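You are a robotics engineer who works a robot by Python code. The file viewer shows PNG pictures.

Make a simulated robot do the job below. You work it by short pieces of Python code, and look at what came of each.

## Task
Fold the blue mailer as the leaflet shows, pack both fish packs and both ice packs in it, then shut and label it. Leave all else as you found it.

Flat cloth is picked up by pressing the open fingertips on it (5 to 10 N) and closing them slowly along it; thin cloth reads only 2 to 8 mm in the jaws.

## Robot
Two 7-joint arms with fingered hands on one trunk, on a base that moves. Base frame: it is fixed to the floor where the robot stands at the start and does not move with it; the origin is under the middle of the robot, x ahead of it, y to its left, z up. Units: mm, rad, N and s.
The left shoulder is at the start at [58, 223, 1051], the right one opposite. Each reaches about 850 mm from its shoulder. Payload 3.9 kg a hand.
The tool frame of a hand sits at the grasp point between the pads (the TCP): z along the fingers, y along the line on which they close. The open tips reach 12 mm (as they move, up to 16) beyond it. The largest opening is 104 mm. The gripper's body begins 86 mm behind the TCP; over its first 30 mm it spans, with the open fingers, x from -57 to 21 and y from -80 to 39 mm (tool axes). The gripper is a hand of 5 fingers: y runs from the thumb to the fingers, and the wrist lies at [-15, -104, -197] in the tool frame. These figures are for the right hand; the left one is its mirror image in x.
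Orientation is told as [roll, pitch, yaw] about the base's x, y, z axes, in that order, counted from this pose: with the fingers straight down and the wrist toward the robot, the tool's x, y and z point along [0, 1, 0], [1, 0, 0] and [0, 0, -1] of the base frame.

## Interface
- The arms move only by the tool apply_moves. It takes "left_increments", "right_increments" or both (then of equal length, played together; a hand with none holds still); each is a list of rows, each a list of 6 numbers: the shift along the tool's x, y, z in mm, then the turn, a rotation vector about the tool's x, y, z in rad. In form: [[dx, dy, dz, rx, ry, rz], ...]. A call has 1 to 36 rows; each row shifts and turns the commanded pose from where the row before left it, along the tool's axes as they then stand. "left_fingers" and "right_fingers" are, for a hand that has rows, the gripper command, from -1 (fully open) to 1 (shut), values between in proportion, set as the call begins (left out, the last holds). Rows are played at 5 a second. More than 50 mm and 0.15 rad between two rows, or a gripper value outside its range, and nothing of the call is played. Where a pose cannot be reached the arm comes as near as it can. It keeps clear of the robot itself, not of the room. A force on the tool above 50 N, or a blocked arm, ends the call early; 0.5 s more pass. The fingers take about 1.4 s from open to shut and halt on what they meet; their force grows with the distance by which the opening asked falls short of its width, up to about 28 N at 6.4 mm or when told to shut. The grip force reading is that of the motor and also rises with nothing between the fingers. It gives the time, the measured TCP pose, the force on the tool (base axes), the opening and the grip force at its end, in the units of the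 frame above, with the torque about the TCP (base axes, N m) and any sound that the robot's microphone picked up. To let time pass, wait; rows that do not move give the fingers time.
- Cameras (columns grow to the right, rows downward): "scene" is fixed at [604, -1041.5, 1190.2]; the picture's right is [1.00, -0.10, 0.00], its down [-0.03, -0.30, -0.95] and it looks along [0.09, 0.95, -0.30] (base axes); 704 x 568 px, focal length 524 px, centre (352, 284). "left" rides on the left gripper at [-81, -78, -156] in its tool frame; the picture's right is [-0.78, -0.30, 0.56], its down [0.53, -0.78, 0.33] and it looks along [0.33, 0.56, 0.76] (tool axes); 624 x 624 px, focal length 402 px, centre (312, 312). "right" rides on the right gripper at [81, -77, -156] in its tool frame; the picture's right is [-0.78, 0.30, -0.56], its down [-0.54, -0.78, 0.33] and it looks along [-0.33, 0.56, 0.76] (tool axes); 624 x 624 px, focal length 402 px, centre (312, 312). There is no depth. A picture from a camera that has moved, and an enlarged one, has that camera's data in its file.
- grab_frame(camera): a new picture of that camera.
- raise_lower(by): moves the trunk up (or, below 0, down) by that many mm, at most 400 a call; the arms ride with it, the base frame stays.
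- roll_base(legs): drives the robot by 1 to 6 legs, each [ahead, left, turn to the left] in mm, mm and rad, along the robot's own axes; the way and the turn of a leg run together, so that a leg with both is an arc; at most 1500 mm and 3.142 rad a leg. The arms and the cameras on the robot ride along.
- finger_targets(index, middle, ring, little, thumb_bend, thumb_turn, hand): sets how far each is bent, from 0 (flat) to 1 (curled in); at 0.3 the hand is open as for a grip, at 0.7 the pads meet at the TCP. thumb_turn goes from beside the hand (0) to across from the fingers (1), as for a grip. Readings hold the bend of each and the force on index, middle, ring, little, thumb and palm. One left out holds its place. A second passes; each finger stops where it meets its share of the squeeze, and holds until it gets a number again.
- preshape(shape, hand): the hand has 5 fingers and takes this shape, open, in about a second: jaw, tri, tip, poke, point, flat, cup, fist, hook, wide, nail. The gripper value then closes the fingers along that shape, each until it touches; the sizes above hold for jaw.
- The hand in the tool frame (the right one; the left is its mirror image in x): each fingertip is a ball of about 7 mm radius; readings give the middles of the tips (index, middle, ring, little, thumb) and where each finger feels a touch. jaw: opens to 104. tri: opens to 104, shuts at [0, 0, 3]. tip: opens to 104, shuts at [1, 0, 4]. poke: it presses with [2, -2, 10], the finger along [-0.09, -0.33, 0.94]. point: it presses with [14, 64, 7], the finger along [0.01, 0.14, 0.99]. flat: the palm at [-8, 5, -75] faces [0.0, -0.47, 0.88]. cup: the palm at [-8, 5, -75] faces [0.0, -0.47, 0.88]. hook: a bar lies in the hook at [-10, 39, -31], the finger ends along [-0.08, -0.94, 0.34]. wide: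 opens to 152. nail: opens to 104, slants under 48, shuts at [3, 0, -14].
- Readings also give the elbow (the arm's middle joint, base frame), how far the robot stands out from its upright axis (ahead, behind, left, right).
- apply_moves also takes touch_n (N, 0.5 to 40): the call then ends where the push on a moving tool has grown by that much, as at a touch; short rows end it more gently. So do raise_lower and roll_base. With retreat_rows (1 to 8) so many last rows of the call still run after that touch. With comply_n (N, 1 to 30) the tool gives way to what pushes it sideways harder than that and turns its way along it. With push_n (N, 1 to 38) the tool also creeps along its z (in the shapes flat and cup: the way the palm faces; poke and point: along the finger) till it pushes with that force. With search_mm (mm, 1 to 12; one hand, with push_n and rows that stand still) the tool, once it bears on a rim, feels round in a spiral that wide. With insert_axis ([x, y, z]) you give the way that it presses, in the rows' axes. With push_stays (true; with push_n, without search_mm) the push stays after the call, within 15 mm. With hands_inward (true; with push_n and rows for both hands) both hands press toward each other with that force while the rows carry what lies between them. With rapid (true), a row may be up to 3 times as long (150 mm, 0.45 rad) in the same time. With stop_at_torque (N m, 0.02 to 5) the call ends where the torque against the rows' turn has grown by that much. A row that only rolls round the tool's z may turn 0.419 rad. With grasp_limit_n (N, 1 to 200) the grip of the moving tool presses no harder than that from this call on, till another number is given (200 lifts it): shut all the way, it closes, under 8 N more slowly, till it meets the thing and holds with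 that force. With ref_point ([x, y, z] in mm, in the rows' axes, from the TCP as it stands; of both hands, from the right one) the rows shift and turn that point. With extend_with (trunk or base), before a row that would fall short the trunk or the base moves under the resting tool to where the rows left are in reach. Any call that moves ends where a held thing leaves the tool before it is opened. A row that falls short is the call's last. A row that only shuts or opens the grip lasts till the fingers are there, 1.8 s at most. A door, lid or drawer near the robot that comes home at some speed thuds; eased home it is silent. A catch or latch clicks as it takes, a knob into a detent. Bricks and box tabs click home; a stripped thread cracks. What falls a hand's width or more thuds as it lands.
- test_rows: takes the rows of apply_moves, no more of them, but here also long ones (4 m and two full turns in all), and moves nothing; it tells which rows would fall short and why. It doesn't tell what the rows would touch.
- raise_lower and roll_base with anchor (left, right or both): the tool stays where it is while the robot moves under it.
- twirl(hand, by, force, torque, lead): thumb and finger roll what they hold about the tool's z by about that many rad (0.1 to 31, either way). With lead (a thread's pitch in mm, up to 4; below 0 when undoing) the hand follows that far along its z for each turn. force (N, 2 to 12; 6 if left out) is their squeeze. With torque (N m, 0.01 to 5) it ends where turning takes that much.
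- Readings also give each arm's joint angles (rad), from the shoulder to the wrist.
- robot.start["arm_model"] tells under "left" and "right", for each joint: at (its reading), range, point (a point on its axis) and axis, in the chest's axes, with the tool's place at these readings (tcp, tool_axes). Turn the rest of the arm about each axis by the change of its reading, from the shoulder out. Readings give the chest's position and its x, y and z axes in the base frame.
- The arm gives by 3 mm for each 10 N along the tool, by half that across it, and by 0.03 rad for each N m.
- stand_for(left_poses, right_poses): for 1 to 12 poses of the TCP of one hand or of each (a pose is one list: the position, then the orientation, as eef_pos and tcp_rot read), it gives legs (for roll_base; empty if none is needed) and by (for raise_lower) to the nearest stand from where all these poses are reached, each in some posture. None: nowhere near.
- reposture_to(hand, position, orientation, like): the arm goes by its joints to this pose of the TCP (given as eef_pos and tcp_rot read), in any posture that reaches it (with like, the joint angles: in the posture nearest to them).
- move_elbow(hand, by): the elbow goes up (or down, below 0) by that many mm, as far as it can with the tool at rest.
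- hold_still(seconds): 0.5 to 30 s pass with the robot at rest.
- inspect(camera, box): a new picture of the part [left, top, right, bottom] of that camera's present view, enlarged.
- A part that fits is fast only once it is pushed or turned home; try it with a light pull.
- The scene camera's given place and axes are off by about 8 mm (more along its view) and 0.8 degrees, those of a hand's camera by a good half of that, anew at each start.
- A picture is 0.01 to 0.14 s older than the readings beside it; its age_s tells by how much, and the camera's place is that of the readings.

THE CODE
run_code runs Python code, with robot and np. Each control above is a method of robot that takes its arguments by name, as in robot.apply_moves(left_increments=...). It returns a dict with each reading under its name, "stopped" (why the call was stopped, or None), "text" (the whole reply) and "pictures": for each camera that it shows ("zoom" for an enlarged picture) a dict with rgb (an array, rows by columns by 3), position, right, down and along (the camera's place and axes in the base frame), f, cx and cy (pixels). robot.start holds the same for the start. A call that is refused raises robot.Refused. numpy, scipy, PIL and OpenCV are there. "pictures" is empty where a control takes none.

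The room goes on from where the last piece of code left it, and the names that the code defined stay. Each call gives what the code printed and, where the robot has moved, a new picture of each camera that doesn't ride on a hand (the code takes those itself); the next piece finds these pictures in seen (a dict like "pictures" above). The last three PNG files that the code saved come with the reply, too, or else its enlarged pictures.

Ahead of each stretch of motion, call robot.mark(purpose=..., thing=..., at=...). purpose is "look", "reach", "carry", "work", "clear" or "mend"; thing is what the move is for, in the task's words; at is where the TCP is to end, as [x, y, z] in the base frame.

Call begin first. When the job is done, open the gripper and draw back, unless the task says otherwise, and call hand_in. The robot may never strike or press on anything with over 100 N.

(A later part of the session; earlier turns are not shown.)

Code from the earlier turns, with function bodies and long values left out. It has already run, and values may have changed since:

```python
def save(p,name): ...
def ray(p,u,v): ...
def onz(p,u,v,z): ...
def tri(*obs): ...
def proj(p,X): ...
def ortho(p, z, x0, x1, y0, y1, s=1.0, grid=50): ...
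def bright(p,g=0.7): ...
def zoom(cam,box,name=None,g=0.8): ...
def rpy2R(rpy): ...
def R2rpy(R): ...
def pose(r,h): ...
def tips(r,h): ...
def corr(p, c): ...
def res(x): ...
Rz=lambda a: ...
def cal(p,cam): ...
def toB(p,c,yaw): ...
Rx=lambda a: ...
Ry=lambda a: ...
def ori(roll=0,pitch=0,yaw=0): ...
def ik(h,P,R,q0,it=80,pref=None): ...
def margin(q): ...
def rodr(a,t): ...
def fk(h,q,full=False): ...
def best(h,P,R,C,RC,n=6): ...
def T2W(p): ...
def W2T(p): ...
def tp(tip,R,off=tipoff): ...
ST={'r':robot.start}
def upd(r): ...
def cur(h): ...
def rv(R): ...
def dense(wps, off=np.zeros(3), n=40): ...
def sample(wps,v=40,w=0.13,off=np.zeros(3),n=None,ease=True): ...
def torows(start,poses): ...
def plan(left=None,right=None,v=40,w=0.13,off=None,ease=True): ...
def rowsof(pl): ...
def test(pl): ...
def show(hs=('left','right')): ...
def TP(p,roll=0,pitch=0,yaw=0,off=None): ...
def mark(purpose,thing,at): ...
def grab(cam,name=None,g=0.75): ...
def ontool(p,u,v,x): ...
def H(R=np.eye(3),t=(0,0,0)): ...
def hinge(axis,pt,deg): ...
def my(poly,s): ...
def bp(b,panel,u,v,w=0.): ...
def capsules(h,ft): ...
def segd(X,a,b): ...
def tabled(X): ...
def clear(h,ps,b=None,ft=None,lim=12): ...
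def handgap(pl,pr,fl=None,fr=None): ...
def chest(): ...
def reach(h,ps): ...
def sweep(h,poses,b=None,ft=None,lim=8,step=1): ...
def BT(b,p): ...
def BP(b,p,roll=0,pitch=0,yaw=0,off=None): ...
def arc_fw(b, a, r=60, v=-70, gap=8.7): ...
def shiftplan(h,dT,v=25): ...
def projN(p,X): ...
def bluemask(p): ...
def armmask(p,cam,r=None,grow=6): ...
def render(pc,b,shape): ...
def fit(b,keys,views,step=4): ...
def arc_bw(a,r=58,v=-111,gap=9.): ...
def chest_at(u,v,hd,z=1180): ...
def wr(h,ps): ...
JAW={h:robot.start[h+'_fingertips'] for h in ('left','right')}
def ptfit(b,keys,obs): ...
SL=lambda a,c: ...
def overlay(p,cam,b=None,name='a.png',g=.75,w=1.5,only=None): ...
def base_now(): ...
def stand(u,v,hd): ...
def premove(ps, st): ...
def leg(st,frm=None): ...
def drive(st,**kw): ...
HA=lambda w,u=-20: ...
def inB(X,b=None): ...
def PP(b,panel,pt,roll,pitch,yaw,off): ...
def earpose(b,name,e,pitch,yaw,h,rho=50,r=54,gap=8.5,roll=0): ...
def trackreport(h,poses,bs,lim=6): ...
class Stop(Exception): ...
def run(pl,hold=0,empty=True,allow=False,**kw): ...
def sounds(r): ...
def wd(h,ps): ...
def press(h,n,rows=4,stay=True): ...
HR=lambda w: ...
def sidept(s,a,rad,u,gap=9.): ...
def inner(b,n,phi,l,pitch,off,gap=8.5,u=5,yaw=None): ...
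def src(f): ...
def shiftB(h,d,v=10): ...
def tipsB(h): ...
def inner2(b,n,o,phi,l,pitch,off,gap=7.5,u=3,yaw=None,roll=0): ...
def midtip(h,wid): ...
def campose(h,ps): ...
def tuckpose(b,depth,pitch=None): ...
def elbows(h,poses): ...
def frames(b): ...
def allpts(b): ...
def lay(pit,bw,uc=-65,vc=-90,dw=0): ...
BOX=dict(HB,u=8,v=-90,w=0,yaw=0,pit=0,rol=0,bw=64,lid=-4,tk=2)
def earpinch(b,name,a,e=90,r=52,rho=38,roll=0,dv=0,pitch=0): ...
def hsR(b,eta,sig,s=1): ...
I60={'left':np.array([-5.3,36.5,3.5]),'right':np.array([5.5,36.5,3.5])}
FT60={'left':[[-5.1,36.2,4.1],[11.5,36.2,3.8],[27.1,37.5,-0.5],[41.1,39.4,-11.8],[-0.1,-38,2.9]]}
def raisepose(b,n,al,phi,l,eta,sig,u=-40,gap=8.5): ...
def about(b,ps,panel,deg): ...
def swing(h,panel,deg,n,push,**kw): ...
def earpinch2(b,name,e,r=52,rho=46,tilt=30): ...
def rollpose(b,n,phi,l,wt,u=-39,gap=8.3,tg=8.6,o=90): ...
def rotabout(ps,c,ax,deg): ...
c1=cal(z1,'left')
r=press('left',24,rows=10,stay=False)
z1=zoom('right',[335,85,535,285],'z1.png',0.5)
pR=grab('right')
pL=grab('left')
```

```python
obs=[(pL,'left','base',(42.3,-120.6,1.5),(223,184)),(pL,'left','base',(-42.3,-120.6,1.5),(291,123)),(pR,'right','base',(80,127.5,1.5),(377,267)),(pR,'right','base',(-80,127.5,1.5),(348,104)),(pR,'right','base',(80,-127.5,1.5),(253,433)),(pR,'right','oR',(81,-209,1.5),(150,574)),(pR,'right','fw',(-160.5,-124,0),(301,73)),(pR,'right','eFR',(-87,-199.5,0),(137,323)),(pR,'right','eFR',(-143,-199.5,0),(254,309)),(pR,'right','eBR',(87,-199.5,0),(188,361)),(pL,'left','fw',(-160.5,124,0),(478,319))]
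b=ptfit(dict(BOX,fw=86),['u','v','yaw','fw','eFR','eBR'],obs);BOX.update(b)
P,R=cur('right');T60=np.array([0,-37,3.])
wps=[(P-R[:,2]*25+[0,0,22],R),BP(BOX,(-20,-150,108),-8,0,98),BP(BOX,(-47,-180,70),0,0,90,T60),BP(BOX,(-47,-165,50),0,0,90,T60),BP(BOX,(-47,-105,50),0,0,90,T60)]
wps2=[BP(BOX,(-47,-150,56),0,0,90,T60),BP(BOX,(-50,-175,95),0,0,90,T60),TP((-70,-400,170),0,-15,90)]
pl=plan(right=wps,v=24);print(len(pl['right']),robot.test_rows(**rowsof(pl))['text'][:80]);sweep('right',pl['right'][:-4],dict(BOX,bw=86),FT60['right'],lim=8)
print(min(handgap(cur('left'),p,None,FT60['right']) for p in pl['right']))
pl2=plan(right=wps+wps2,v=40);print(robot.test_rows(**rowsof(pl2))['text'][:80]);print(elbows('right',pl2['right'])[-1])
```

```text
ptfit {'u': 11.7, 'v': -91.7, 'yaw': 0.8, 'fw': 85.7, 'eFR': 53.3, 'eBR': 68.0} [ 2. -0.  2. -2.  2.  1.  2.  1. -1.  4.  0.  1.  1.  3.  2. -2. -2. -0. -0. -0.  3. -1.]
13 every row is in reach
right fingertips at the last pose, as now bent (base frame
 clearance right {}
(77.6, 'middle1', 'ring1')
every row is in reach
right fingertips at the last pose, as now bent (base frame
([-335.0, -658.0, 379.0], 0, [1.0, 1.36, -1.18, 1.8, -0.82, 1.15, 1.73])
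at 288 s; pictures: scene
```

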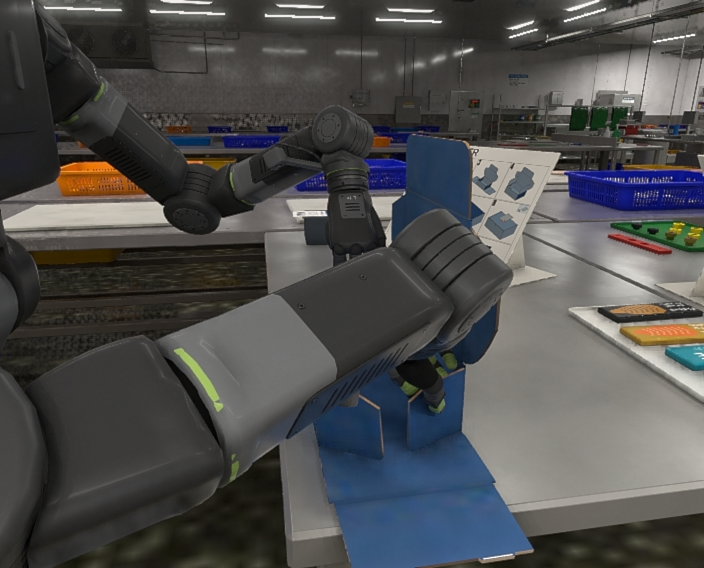

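```python
press('left',10,rows=3)
mark('work','right front ear of the mailer',wps[-1][0])
r=upd(robot.apply_moves(right_increments=[[0]*6],right_fingers=-0.15));sounds(r)
run(plan(right=wps,v=24),hold=1);show();print(tipsB('right'))
pL=grab('left');overlay(pL,'left',dict(BOX,eFR=128,bw=86),'l.png',only=['fw','eFR','eBR','base','bw'])
run(plan(right=wps2,v=26));show(['right'])
ps=grab('scene');overlay(ps,'scene',dict(BOX,eFR=66,bw=86),'s.png')
```

```text
left T [-1.9 29.8 91.4] rpy [  0.3  11.7 -88.3] F [ 1.3 -0.1 10. ] w 0.1 ff [0.0, 0.1, 0.1, 0.0, 0.0, 0.1] q [ 0.63  0.5  -0.56  1.75  1.13 -1.7  -0.8 ]
right T [ -31.3 -159.8   53.3] rpy [ 0.1  0.4 90.9] F [-0.  -1.5 -0.1] w 59.8 ff [0.0, 0.1, 0.0, 0.0, 1.1, 0.0] q [ 0.71  0.51 -0.93  1.74 -1.88  1.27  2.44]
t 294.6 stopped: None
[[-49.3, -30.0, 48.8], [-33.0, -30.8, 48.4], [-16.1, -30.2, 52.9], [-1.9, -28.1, 65.1], [-43.8, -104.9, 50.1]]
right T [ -75.2 -399.6  169.5] rpy [ -0.1 -15.4  89.8] F [-0.3  0.4  1. ] w 59.5 ff [0.0, 0.1, 0.0, 0.1, 0.0, 0.0] q [ 0.39  1.21 -0.4   1.83 -1.04  1.33  1.89]
t 297.8 stopped: None
at 298 s; pictures: scene, l.png, s.png
```

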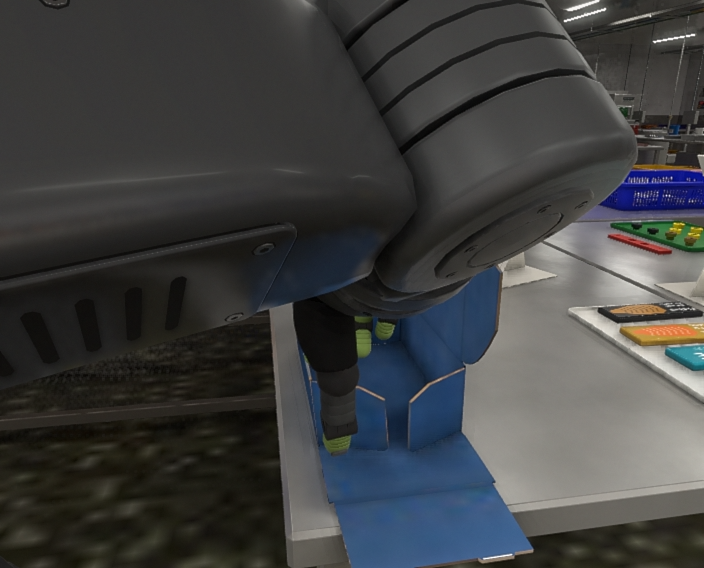

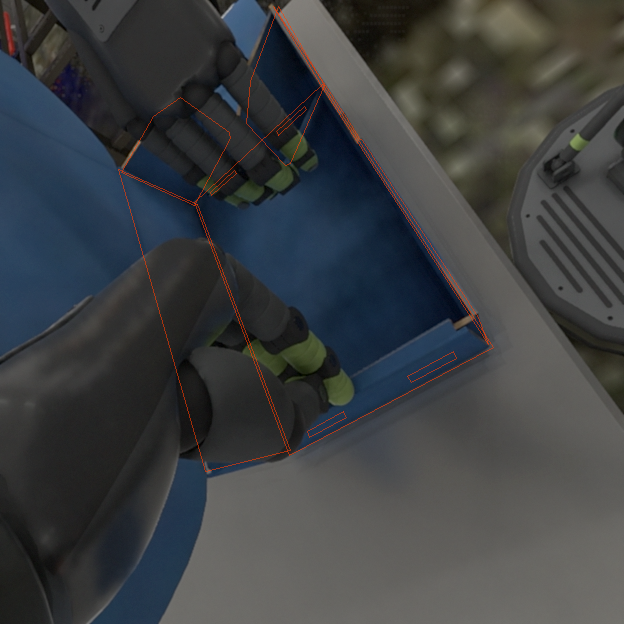

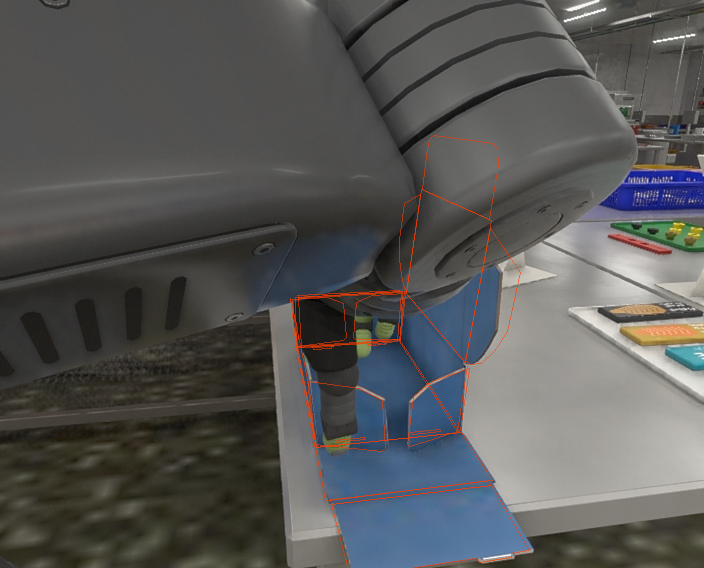

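```python
BOX.update(eFR=66.5,bw=88.5,lid=1,tk=2)
preR=raisepose(BOX,'R',0,0,135,-3,0,u=-20,gap=16)
C,RC=chest()
q1,e,er,pts=ik('right',RC.T@(preR[0]-C),RC.T@preR[1],[-0.1,0.6,0.1,1.2,1.9,-1.1,-0.2],80);print(W2T(preR[0]).round(0),q1.round(2),e,wd('right',preR))
q0=np.array(ST['r']['right_joint angles'])
def jpath(h,q0,q1,n=12):
    C,RC=chest();o=[]
    for t in np.linspace(0,1,n):
        p,r,pts,axs=fk(h,q0+(q1-q0)*t,True);o.append((RC@p+C,RC@r))
    return o
jp=jpath('right',q0,q1)
for p in jp: print(W2T(p[0]).round(0),clear('right',p,BOX,None,lim=60) and list(clear('right',p,BOX,None,lim=60).items())[:1])
```

```text
[ -40. -443.  -23.] [ 0.25  0.41  0.41  0.55  1.88 -1.65 -0.56] 7.01199883605606e-05 617
[ -75. -397.  172.] {}
[   9. -378.  232.] {}
[  92. -416.  291.] {}
[ 157. -503.  318.] {}
[ 191. -609.  292.] {}
[ 190. -695.  214.] {}
[ 161. -732.  106.] {}
[ 116. -709.    2.] {}
[  69. -640.  -67.] {}
[  28. -555.  -88.] {}
[  -6. -483.  -66.] {}
[ -40. -443.  -23.] [('index3-iR', 43.4)]
at 298 s; pictures: none, as the robot has not moved
```

```python
preR=raisepose(BOX,'R',0,0,125,-3,0,u=-20,gap=16)
q1,e,er,pts=ik('right',RC.T@(preR[0]-C),RC.T@preR[1],q1,80)
print([ (W2T(p[0]).round(0).tolist(),list(clear('right',p,BOX,None,lim=40).items())[:1]) for p in jpath('right',q0,q1,24)[-5:]])
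mark('reach','right side wall of the mailer',preR[0])
r=upd(robot.reposture_to(hand='right',position=[float(x) for x in preR[0]],orientation=[float(x) for x in R2rpy(preR[1])],like=[float(x) for x in q1]));sounds(r);show()
pR=grab('right');overlay(pR,'right',BOX,'r.png');ps=grab('scene');overlay(ps,'scene',BOX,'s.png')
```

```text
[([29.0, -537.0, -85.0], []), ([11.0, -501.0, -78.0], []), ([-6.0, -470.0, -63.0], []), ([-23.0, -448.0, -44.0], []), ([-40.0, -433.0, -23.0], [('index3-iR', 34.3)])]
left T [-2.1 29.3 91.3] rpy [  0.6  11.7 -88.5] F [ 1.3  2.  10.4] w 0.1 ff [0.0, 0.1, 0.1, 0.1, 0.0, 0.1] q [ 0.63  0.5  -0.56  1.75  1.12 -1.7  -0.8 ]
right T [ -39.8 -431.6  -22.5] rpy [93.2  0.   0.8] F [0.4 0.6 0.2] w 59.5 ff [0.0, 0.0, 0.0, 0.0, 0.0, 0.0] q [ 0.2   0.38  0.43  0.66  1.88 -1.62 -0.52]
t 303.3 stopped: None
at 303 s; pictures: scene, r.png, s.png
```

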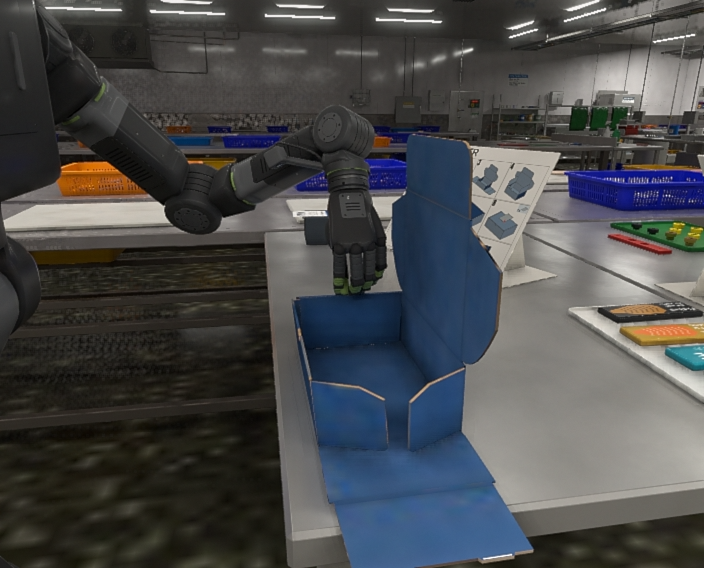

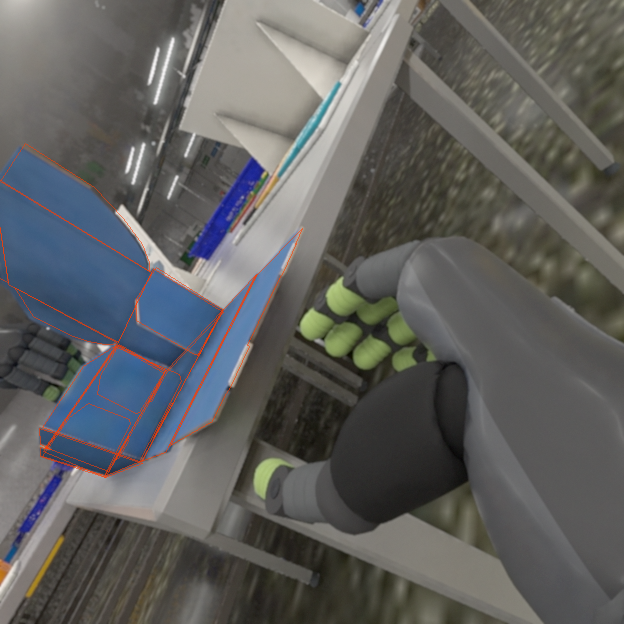

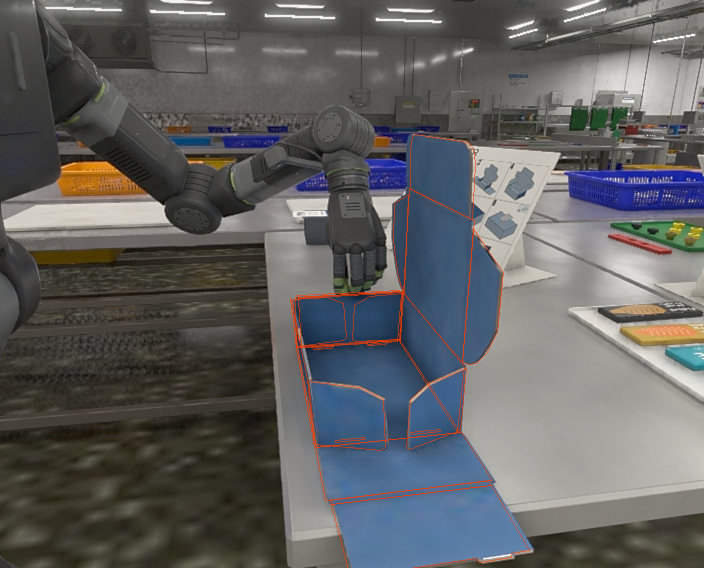

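```python
TL_=np.array([-0.4,-58.3,1.0])
hook=BP(BOX,(-18.5,-53,9),0,-14,-90,TL_)
print([inB(hook[0]+hook[1]@np.array(t)).tolist() for t in JAW['left']],clear('left',hook,BOX,JAW['left'],lim=10))
P,R=cur('left')
wps=[(P+[0,0,30],R),BP(BOX,(-18.5,20,115),0,-4,-90,TL_),BP(BOX,(-18.5,-52,68),0,-14,-90,TL_),BP(BOX,(-18.5,-53,35),0,-14,-90,TL_),hook]
underR=raisepose(BOX,'R',0,0,66,-3,0,u=-20,gap=12)
pl=plan(left=wps,right=[underR],v=30);print(len(pl['left']),robot.test_rows(**rowsof(pl))['text'][:80]);sweep('left',pl['left'][1:],BOX,JAW['left'],lim=8);sweep('right',pl['right'],BOX,None,lim=15)
```

```text
[[-23.9, -166.6, 36.3], [-7.6, -167.9, 33.8], [10.0, -167.4, 38.6], [25.1, -159.7, 56.1], [-18.5, -53.0, 9.0]] {'index2-eFR': -7.8, 'index1-eFR': -7.3, 'little2-eBR': -4.2, 'little3-eBR': -2.1, 'ring2-eBR': 1.1, 'thumb3-base': 1.4, 'index3-eFR': 1.8, 'middle2-eFR': 2.6, 'little1-eBR': 3.6, 'thumb3-table': 4.0, 'ring3-eBR': 4.7, 'middle1-eFR': 5.3, 'middle3-eFR': 6.1, 'ring1-eBR': 7.3}
13 every row is in reach
left fingertips at the last pose, as now bent (base frame)
 clearance left {'index2-eFR': (-7.8, 11), 'index1-eFR': (-7.3, 11), 'little2-eBR': (-4.2, 11), 'little3-eBR': (-2.1, 11), 'index3-eFR': (1.1, 10), 'ring2-eBR': (1.1, 11), 'thumb3-base': (1.4, 11), 'middle2-eFR': (2.6, 11), 'little1-eBR': (3.6, 11), 'thumb3-table': (4.0, 11), 'ring3-eBR': (4.7, 11), 'middle1-eFR': (5.3, 11), 'middle3-eFR': (6.1, 11), 'ring1-eBR': (7.3, 11)}
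 clearance right {'index2-iR': (3.2, 12), 'index3-iR': (3.8, 12)}
at 303 s; pictures: scene
```

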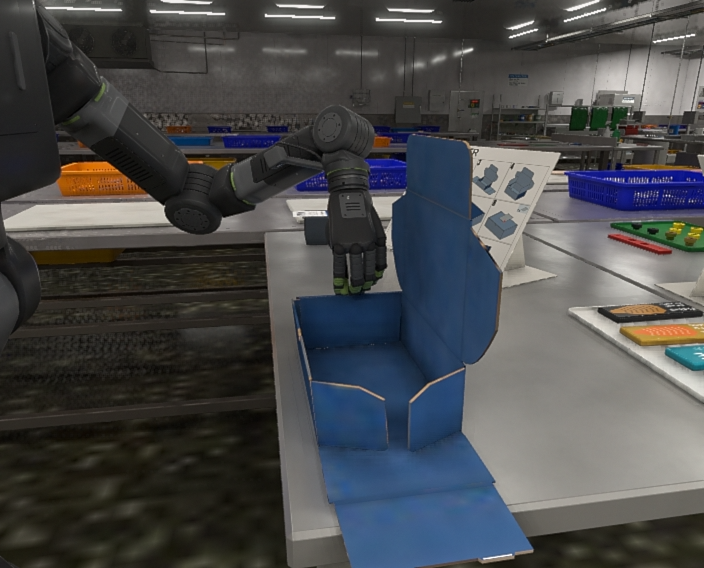

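```python
hook=BP(BOX,(-18.5,-40,8),0,-14,-90,TL_)
wps=[(P+[0,0,30],R),BP(BOX,(-18.5,20,115),0,-4,-90,TL_),BP(BOX,(-18.5,-50,72),0,-14,-90,TL_),BP(BOX,(-18.5,-54,42),0,-14,-90,TL_)]
pl=plan(left=wps,right=[underR],v=30);sweep('left',pl['left'][1:],BOX,JAW['left'],lim=8)
mark('reach','right ears of the mailer',hook[0])
run(pl,left_fingers=-1.0);show();print(tipsB('left'),tipsB('right'))
ps=grab('scene');z1=zoom('scene',[300,300,480,460],'z1.png',0.6);pL=grab('left');overlay(pL,'left',BOX,'l.png',only=['fw','eFR','eBR','base','bw'])
```

```text
clearance left {'index3-eFR': (6.7, 10)}
left T [  -5.6 -201.5   52.2] rpy [ -0.6 -13.5 -89.2] F [ 0.3 -0.   0.3] w 104.1 ff [0.1, 0.1, 0.1, 0.1, 0.1, 0.0] q [ 0.63  0.19 -0.8   1.5   1.2  -1.18 -0.82]
right T [ -40.6 -372.9  -22.7] rpy [93.2  0.1  0.8] F [ 0.3 -0.4 -0.2] w 59.5 ff [0.0, 0.0, 0.1, 0.0, 0.1, 0.1] q [ 0.09  0.25  0.42  0.91  1.86 -1.51 -0.44]
t 306.6 stopped: None
[[-24.8, -167.3, 63.8], [-7.8, -167.6, 61.9], [9.0, -167.6, 65.4], [23.2, -157.7, 81.2], [-18.9, -52.0, 36.5]] [[-18.7, -276.5, -17.2], [-19.5, -275.2, -33.5], [-19.0, -278.8, -50.6], [-17.0, -290.3, -65.4], [-93.6, -276.9, -22.6]]
at 307 s; pictures: scene, z1.png, l.png
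```

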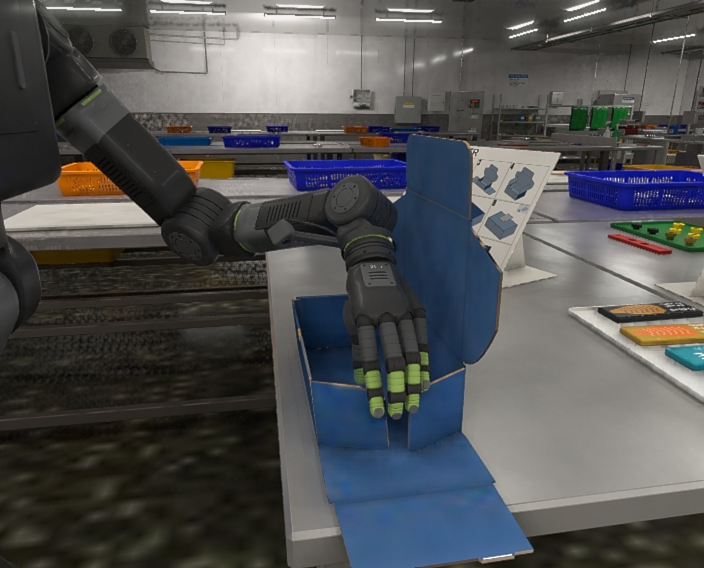

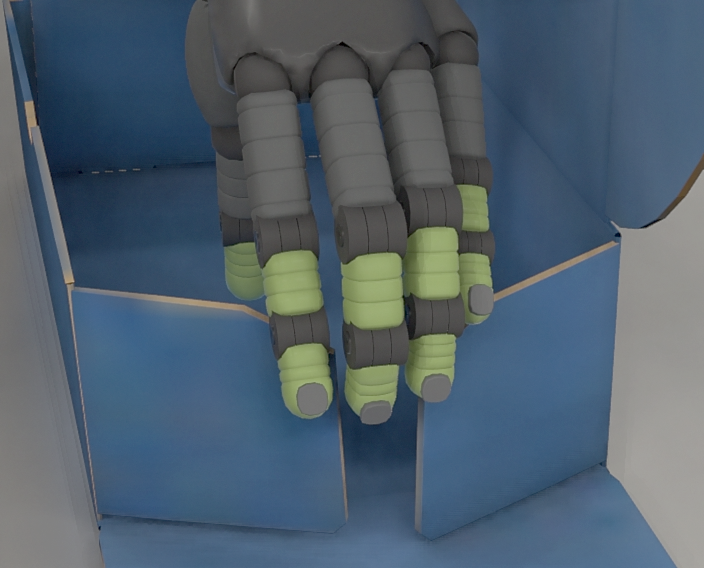

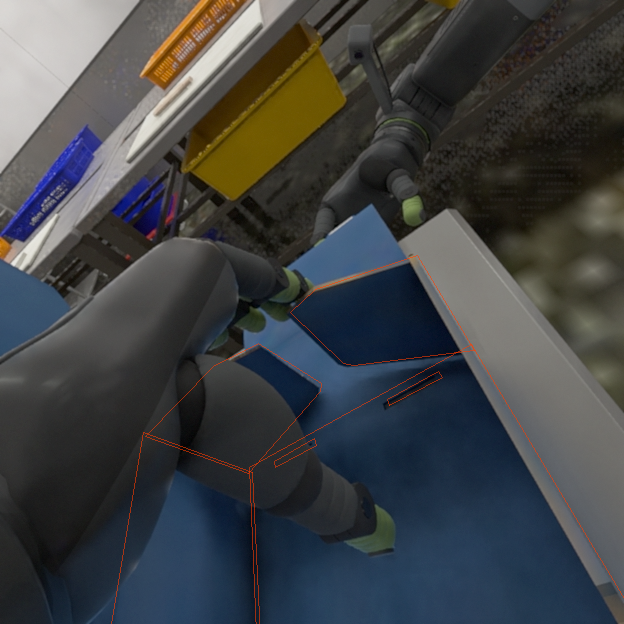

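```python
hook=BP(BOX,(-16,-41,9),0,-14,-90,TL_)
mark('work','right ears of the mailer',hook[0])
run(plan(left=[BP(BOX,(-17,-50,22),0,-14,-90,TL_),hook],v=7))
press('left',6,rows=4);show(['left']);print(tipsB('left'))
r=upd(robot.finger_targets(index=0.54,middle=0.52,ring=0.55,little=0.56,hand='left'));sounds(r);show(['left']);print(tipsB('left'),r['left_bend'])
z1=zoom('scene',[300,300,480,460],'z1.png',0.6);pL=grab('left');overlay(pL,'left',dict(BOX,eFR=92,eBR=92),'l.png',only=['fw','eFR','eBR','base','bw'])
pR=grab('right');overlay(pR,'right',dict(BOX,eFR=92,eBR=92),'r.png')
```

```text
left T [  -4.2 -188.1   24.1] rpy [  0.2 -14.2 -89.2] F [-1.  -1.1  0.4] w 100.8 ff [1.0, 0.1, 0.1, 0.3, 0.0, 0.0] q [ 0.58  0.21 -0.79  1.46  1.22 -1.13 -0.91]
t 309.8 stopped: None
[[-22.9, -145.1, 31.8], [-6.1, -154.0, 34.6], [9.4, -153.8, 38.1], [26.4, -142.5, 52.9], [-17.4, -38.8, 7.8]]
left T [  -4.5 -188.2   23.7] rpy [  0.1 -14.  -89. ] F [ 0.2 -1.2  0.9] w 77.0 ff [0.7, 0.0, 0.0, 0.3, 0.2, 0.1] q [ 0.58  0.21 -0.79  1.45  1.22 -1.13 -0.91]
t 311.3 stopped: None
[[-24.5, -129.3, 24.6], [-6.2, -126.0, 27.3], [10.9, -122.2, 29.4], [21.6, -120.1, 44.7], [-17.8, -38.9, 7.5]] [0.49, 0.52, 0.55, 0.56, 0.33, 0.97]
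at 311 s; pictures: scene, z1.png, l.png, r.png
```

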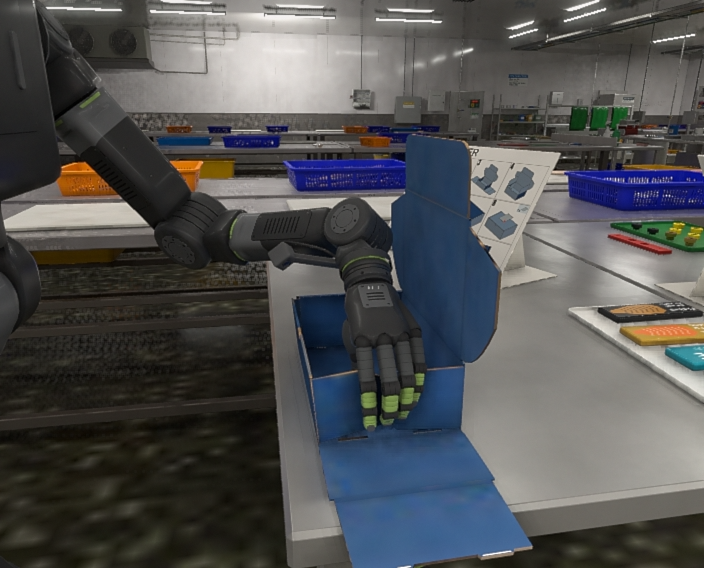

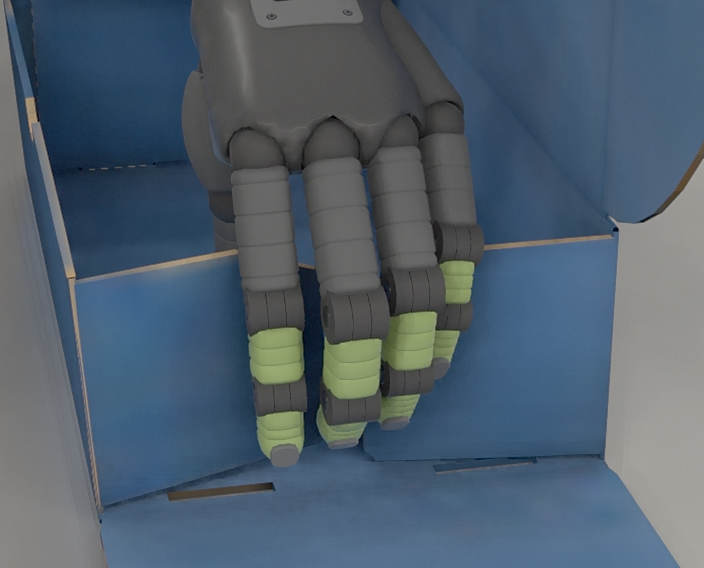

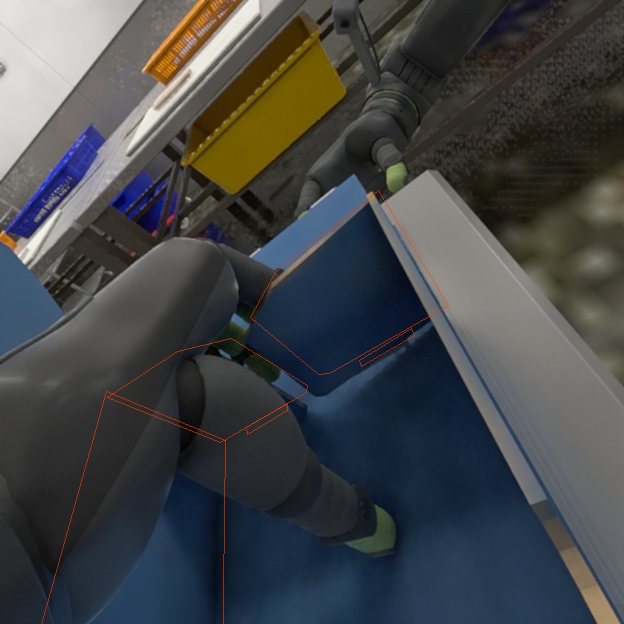

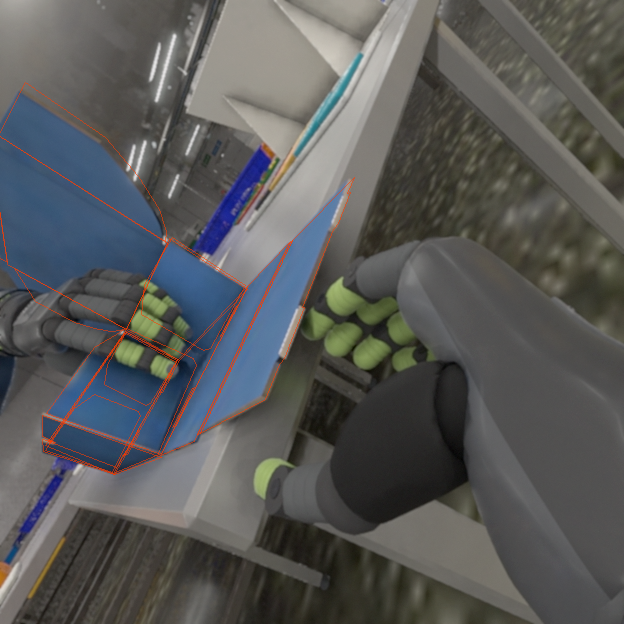

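```python
r=press('left',6,rows=6);show(['left']);print(tipsB('left'),r['left_bend'],r.get('left_touch'))
pL=grab('left');pR=grab('right');ps=grab('scene')
obs=[(ps,'scene','iR',(73.7,-294.5,1.5),(532,546)),(ps,'scene','base',(42.3,-120.6,1.5),(425,431)),(ps,'scene','base',(-42.3,-120.6,1.5),(353,438)),(ps,'scene','bw',(161,-124,0),(464,366)),(ps,'scene','fw',(-160.5,124,0),(293,298)),(pR,'right','iR',(73.7,-294.5,0),(351,179)),(pR,'right','iR',(-73.7,-294.5,0),(265,399)),(pR,'right','fw',(-160.5,124,0),(43,415))]
b=ptfit(BOX,['u','v','yaw'],obs);overlay(ps,'scene',dict(b,eFR=99,eBR=97),'s.png');overlay(pL,'left',dict(b,eFR=99,eBR=97),'l.png',only=['fw','eFR','eBR','base','bw'])
```

```text
left T [  -3.2 -190.1   23. ] rpy [  0.2 -13.8 -89. ] F [-0.  -1.6  5.4] w 76.2 ff [0.7, 0.0, 0.0, 1.0, 3.9, 0.0] q [ 0.58  0.21 -0.79  1.45  1.22 -1.13 -0.91]
t 312.7 stopped: None
[[-23.2, -130.1, 23.9], [-4.9, -127.9, 26.5], [12.2, -124.1, 28.7], [25.7, -124.0, 41.8], [-16.6, -40.8, 7.0]] [0.5, 0.52, 0.55, 0.55, 0.33, 0.98] [[-12.8, 27.3, -47.8], None, None, [48.8, 28.4, -45.3], [-3.1, -66.2, 7.2]]
ptfit {'u': 13.5, 'v': -86.9, 'yaw': 0.8} [-3.  1.  1. -1. -1. -1.  3. -2.  0. -0.  2.  3.  2. -0.  3. 35.]
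at 313 s; pictures: scene, s.png, l.png
```

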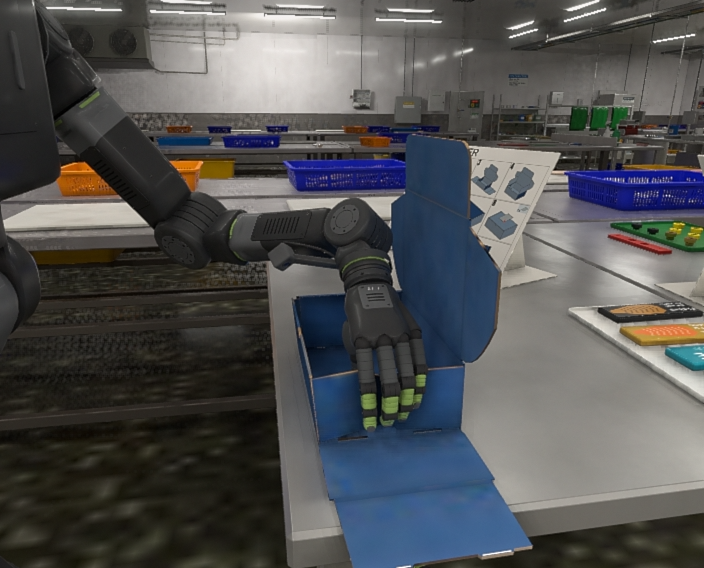

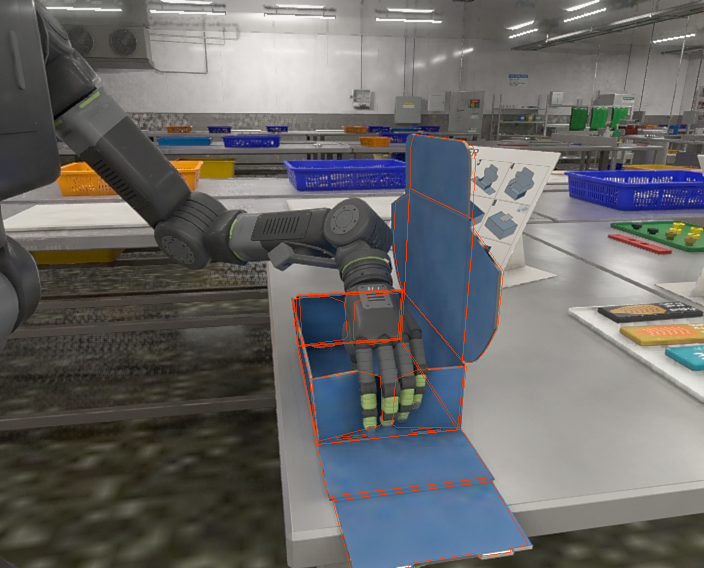

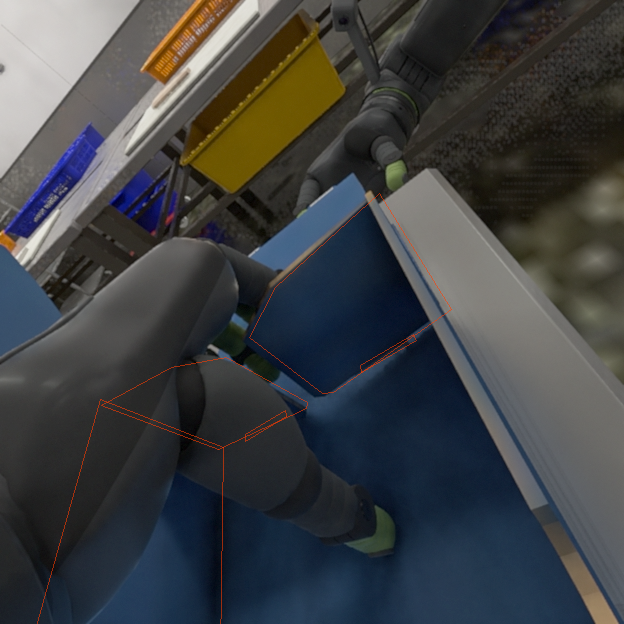

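```python
BOX.update(u=13.3,v=-88.3,yaw=1.2,eFR=101,eBR=99)
r=upd(robot.finger_targets(index=0.63,middle=0.62,ring=0.62,little=0.62,hand='left'));sounds(r)
r=press('left',7,rows=3);show(['left']);print(tipsB('left'),r['left_bend'])
for al in (56,60,64,68): print(al,{k:v for k,v in clear('left',cur('left'),dict(BOX,oR=al),None,lim=6).items() if k.endswith('oR')})
sched=[(4,2,66,-2,0),(16,6,65,8,0),(30,8,64,19,3),(45,10,63,26,14),(62,12,62,33,30)]
rw=[raisepose(BOX,'R',*s_,u=-20) for s_ in sched]
pl=plan(right=rw,v=18,w=0.1,off={'right':I60['right']});print(len(pl['right']),robot.test_rows(**rowsof(pl))['text'][:80])
for s_,p_ in zip(sched,rw): print(s_,clear('right',p_,dict(BOX,oR=s_[0],iR=s_[1]),None,lim=4))
```

```text
left T [  -4.  -189.5   21.7] rpy [  0.3 -13.7 -89.2] F [-1.3 -2.5  7.5] w 61.9 ff [0.4, 0.0, 0.1, 0.6, 7.0, 0.1] q [ 0.59  0.21 -0.8   1.45  1.22 -1.13 -0.91]
t 315.3 stopped: None
[[-25.8, -113.5, 21.8], [-8.4, -119.7, 22.1], [8.5, -119.8, 25.8], [24.1, -113.2, 38.5], [-18.5, -39.9, 6.7]] [0.67, 0.61, 0.61, 0.66, 0.34, 0.98]
56 {}
60 {}
64 {'middle2-oR': 5.9}
68 {'middle2-oR': 3.3, 'middle1-oR': 4.0, 'middle3-oR': 4.3, 'ring2-oR': 4.7, 'ring1-oR': 5.7, 'ring3-oR': 5.7}
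12 every row is in reach
right fingertips at the last pose, as now bent (base frame
(4, 2, 66, -2, 0) {'index3-iR': 0.4, 'index2-iR': 1.1}
(16, 6, 65, 8, 0) {'index3-iR': 0.4, 'index2-iR': 2.8}
(30, 8, 64, 19, 3) {'index3-iR': 0.2, 'index2-iR': 3.8}
(45, 10, 63, 26, 14) {'index3-iR': -0.1}
(62, 12, 62, 33, 30) {'index3-iR': -0.5}
at 315 s; pictures: scene
```

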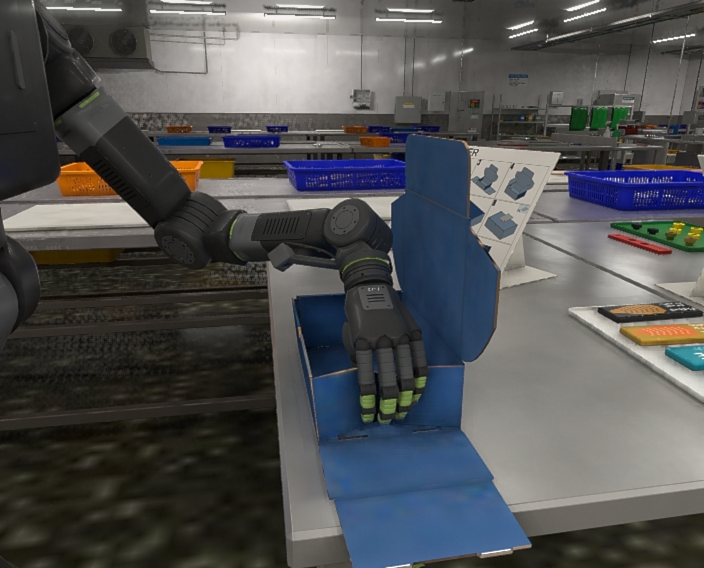

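```python
sched=[(4,2,66,-2,0),(16,5,65,8,0),(30,7,64,19,3),(46,8,63,26,14),(68,9,62,34,34)]
rw=[raisepose(BOX,'R',*s_,u=-20) for s_ in sched]
pl=plan(right=rw,v=18,w=0.1,off={'right':I60['right']})
mark('work','right side wall of the mailer',rw[-1][0])
run(pl);show();print(tipsB('right'))
pR=grab('right');overlay(pR,'right',dict(BOX,oR=68,iR=9),'r.png');pL=grab('left');overlay(pL,'left',dict(BOX,oR=68,iR=9),'l.png',only=['fw','eFR','eBR','base','bw','oR','iR'])
```

```text
left T [  -2.7 -187.9   21.4] rpy [  0.4 -13.8 -89.2] F [0.2 0.3 6.4] w 62.6 ff [0.5, 1.7, 0.1, 0.7, 5.8, 0.1] q [ 0.58  0.21 -0.8   1.45  1.22 -1.13 -0.91]
right T [ -30.3 -288.6  119.6] rpy [ 50.5 -27.8  22. ] F [-0.2 -1.6 -0.1] w 59.1 ff [1.2, 0.1, 0.0, 0.1, 0.1, 0.1] q [-0.    0.26  0.26  1.81  1.56 -1.32 -0.45]
t 318.5 stopped: None
[[-21.1, -182.0, 138.2], [-11.2, -189.1, 126.6], [-1.3, -200.6, 117.8], [8.3, -216.7, 116.0], [-78.7, -208.2, 100.1]]
at 319 s; pictures: scene, r.png, l.png
```

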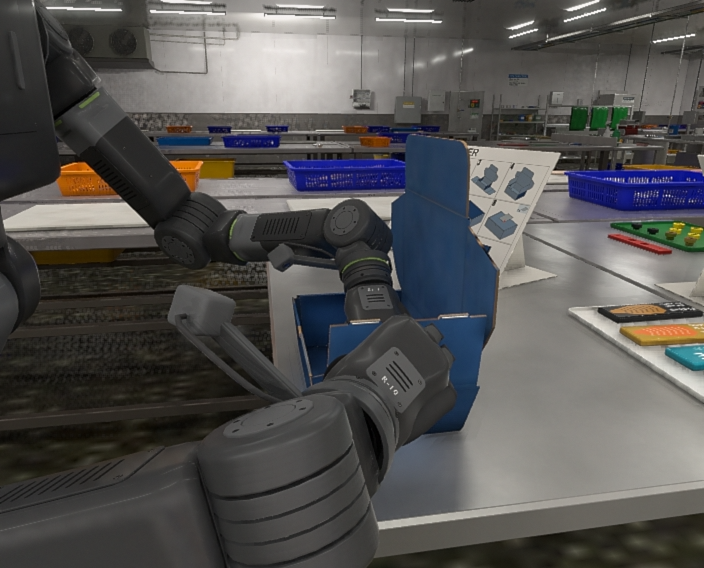

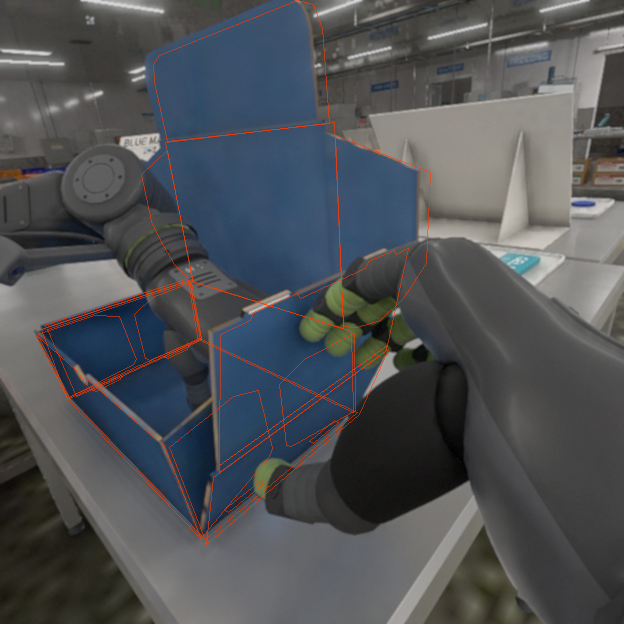

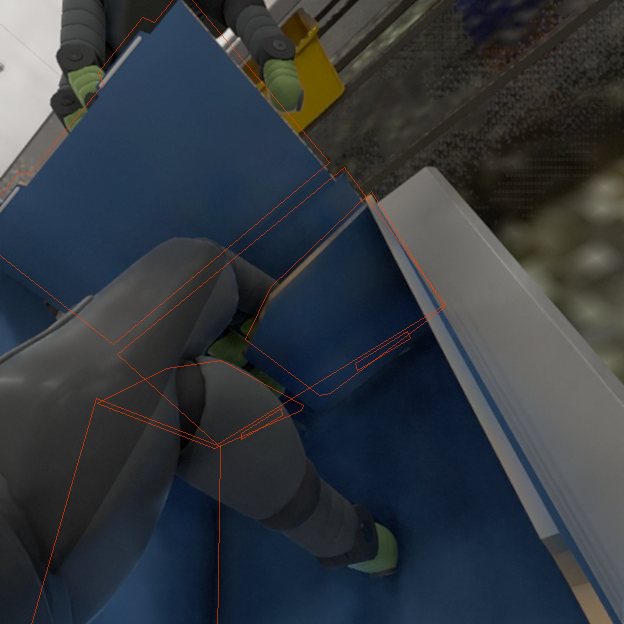

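```python
rw=[raisepose(BOX,'R',55,7,62,29,26,u=-20),raisepose(BOX,'R',43,5,63,24,20,u=-20)]
pl=plan(right=rw,v=16,w=0.1,off={'right':I60['right']})
run(pl,hold=2);show();print(tipsB('right'))
pR=grab('right');overlay(pR,'right',dict(BOX,oR=43,iR=5),'r.png')
```

```text
left T [  -2.8 -188.1   21.2] rpy [  0.3 -13.7 -89.2] F [ 0.3 -2.7  7.8] w 63.0 ff [0.4, 0.1, 0.0, 0.6, 6.4, 0.0] q [ 0.59  0.21 -0.8   1.45  1.21 -1.13 -0.91]
right T [ -33.5 -337.9   79.9] rpy [ 64.9 -17.8   9.7] F [ 0.9  0.4 -0.4] w 59.6 ff [0.3, 0.0, 0.0, 0.1, 0.0, 0.0] q [-0.04  0.27  0.35  1.63  1.67 -1.33 -0.37]
t 320.0 stopped: None
[[-19.6, -237.5, 94.7], [-13.8, -243.4, 79.8], [-7.6, -253.8, 67.2], [-0.9, -270.2, 60.5], [-87.2, -250.6, 67.0]]
at 320 s; pictures: scene, r.png
```

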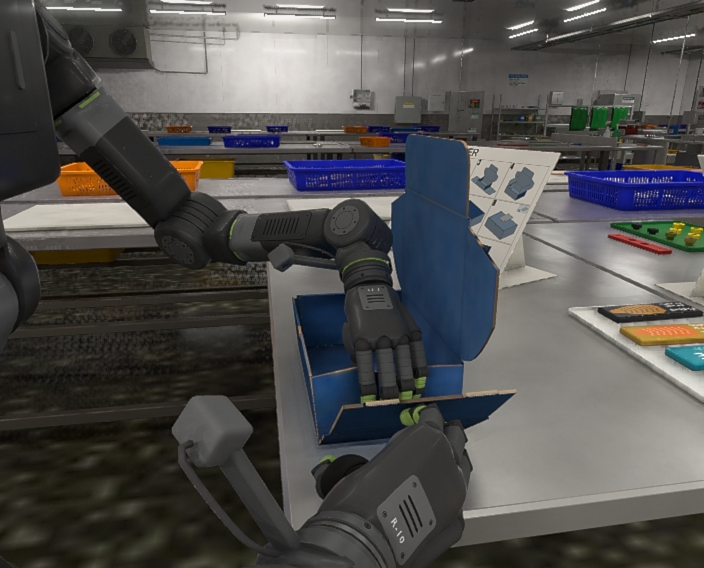

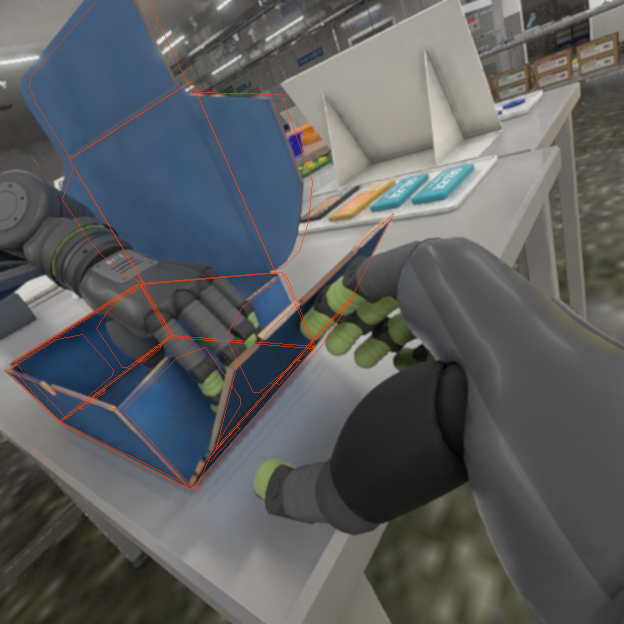

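```python
BOX.update(oR=43,iR=5,eFR=85,eBR=85)
pin=BP(BOX,(-5,18,9),0,-8,-90,np.array([0,0,3.]))
FT26=[[-5,20,4],[11.3,20,4],[27,21,-0.5],[41.5,23,-12],[0,-21,3]]
print(clear('left',pin,dict(BOX,oR=90,iR=90),FT26,lim=25),wd('left',pin))
mark('clear','right ears of the mailer',cur('left')[0]+[0,0,65])
r=upd(robot.finger_targets(index=0.37,middle=0.39,ring=0.38,little=0.35,hand='left'));sounds(r);show();print(tipsB('left'))
pL=grab('left');overlay(pL,'left',BOX,'l.png',only=['fw','eFR','eBR','base','bw','oR','iR'])
```

```text
{'thumb3-base': -1.5, 'thumb3-table': 1.1, 'index3-base': 4.2, 'middle3-base': 4.2, 'index3-table': 6.8, 'middle3-table': 6.8, 'ring3-base': 8.7, 'ring3-table': 11.4, 'thumb2-base': 14.0, 'thumb2-table': 16.7, 'index2-base': 19.1, 'middle2-base': 19.3, 'wrist-dL': 19.6, 'ring1-iR': 19.9, 'little3-base': 20.3, 'middle1-iR': 21.8, 'index2-table': 21.9, 'middle2-table': 22.0, 'little3-table': 23.1, 'ring2-base': 23.2} 489
left T [  -3.6 -189.    21. ] rpy [  0.2 -13.8 -89.1] F [-1.6  2.   8.1] w 105.1 ff [0.1, 4.7, 0.0, 0.7, 4.8, 0.0] q [ 0.58  0.21 -0.79  1.45  1.22 -1.13 -0.91]
right T [ -33.5 -337.7   79.8] rpy [ 64.8 -17.9   9.7] F [-0.4 -0.9 -1.7] w 59.3 ff [1.5, 0.1, 0.0, 0.0, 0.0, 0.0] q [-0.04  0.27  0.35  1.63  1.67 -1.33 -0.37]
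t 321.3 stopped: None
[[-24.7, -152.6, 34.4], [-7.7, -152.2, 31.0], [8.7, -148.0, 32.5], [25.2, -143.7, 46.9], [-18.0, -38.0, 5.6]]
at 321 s; pictures: scene, l.png
```

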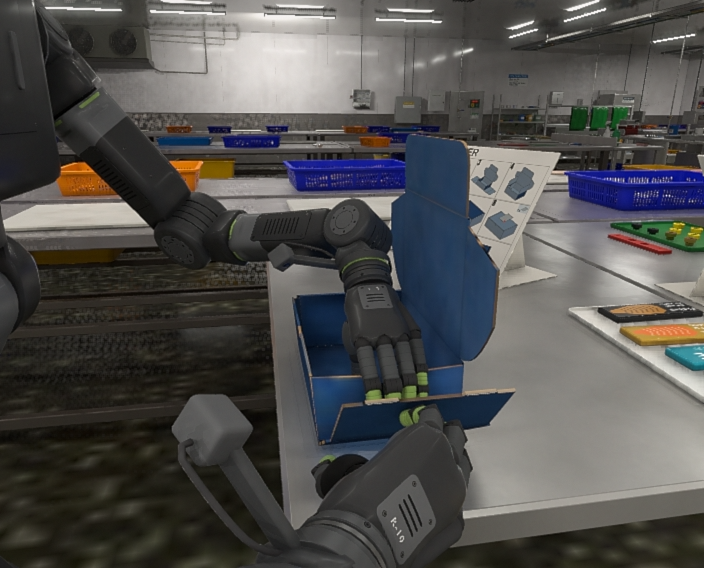

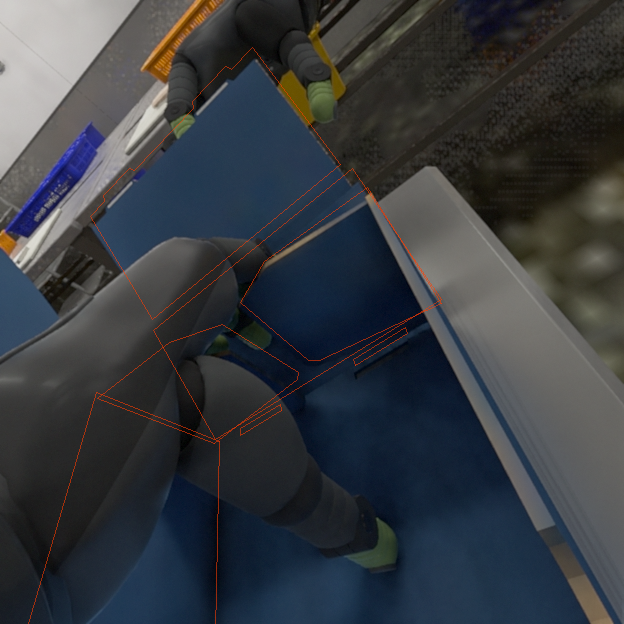

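```python
P,R=cur('left')
run(plan(left=[(P+[0,0,62],R)],v=14));show(['right'])
pL=grab('left');overlay(pL,'left',BOX,'l.png',only=['fw','eFR','eBR','base','bw','oR','iR'])
pin=BP(BOX,(-8,20,11),0,-2,-90,np.array([0,0,3.]))
wps=[BP(BOX,(-12,-35,78),0,-8,-90),BP(BOX,(-8,15,45),0,-3,-90),pin]
mark('reach','base of the mailer',pin[0])
run(plan(left=wps,v=24),left_fingers=0.5)
r=press('left',9,rows=4);show();print(tipsB('left'))
pL=grab('left');overlay(pL,'left',BOX,'l2.png',only=['fw','eFR','eBR','base','bw','oR','iR']);pR=grab('right');overlay(pR,'right',BOX,'r.png')
```

```text
> stopped in row 3 (left hand): the held thing left the tool; the commanded pose is now the measured one
right T [ -31.4 -337.1   80.7] rpy [ 64.8 -17.9   9.7] F [ 1.1 -1.  -0.4] w 59.4 ff [0.3, 0.0, 0.1, 0.0, 0.0, 0.0] q [-0.04  0.27  0.35  1.63  1.67 -1.33 -0.37]
t 324.1 stopped: None
left T [  5.1 -67.7  12.8] rpy [  0.2  -2.3 -88.6] F [-0.8  1.2 10.9] w 25.6 ff [0.0, 0.0, 0.0, 0.0, 10.5, 0.1] q [ 0.61  0.42 -0.77  1.53  1.23 -1.28 -0.91]
right T [ -32.6 -336.7   81.1] rpy [ 64.8 -17.9   9.7] F [-0.2 -0.8 -0.3] w 60.2 ff [0.6, 0.0, 0.0, 0.0, 0.1, 0.1] q [-0.04  0.27  0.35  1.63  1.67 -1.33 -0.37]
t 327.6 stopped: None
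[[-13.0, 0.5, 10.0], [3.2, 0.5, 9.8], [20.9, 1.9, 14.1], [35.4, -1.2, 25.9], [-8.9, 41.3, 8.3]]
at 328 s; pictures: scene, l.png, l2.png, r.png
```

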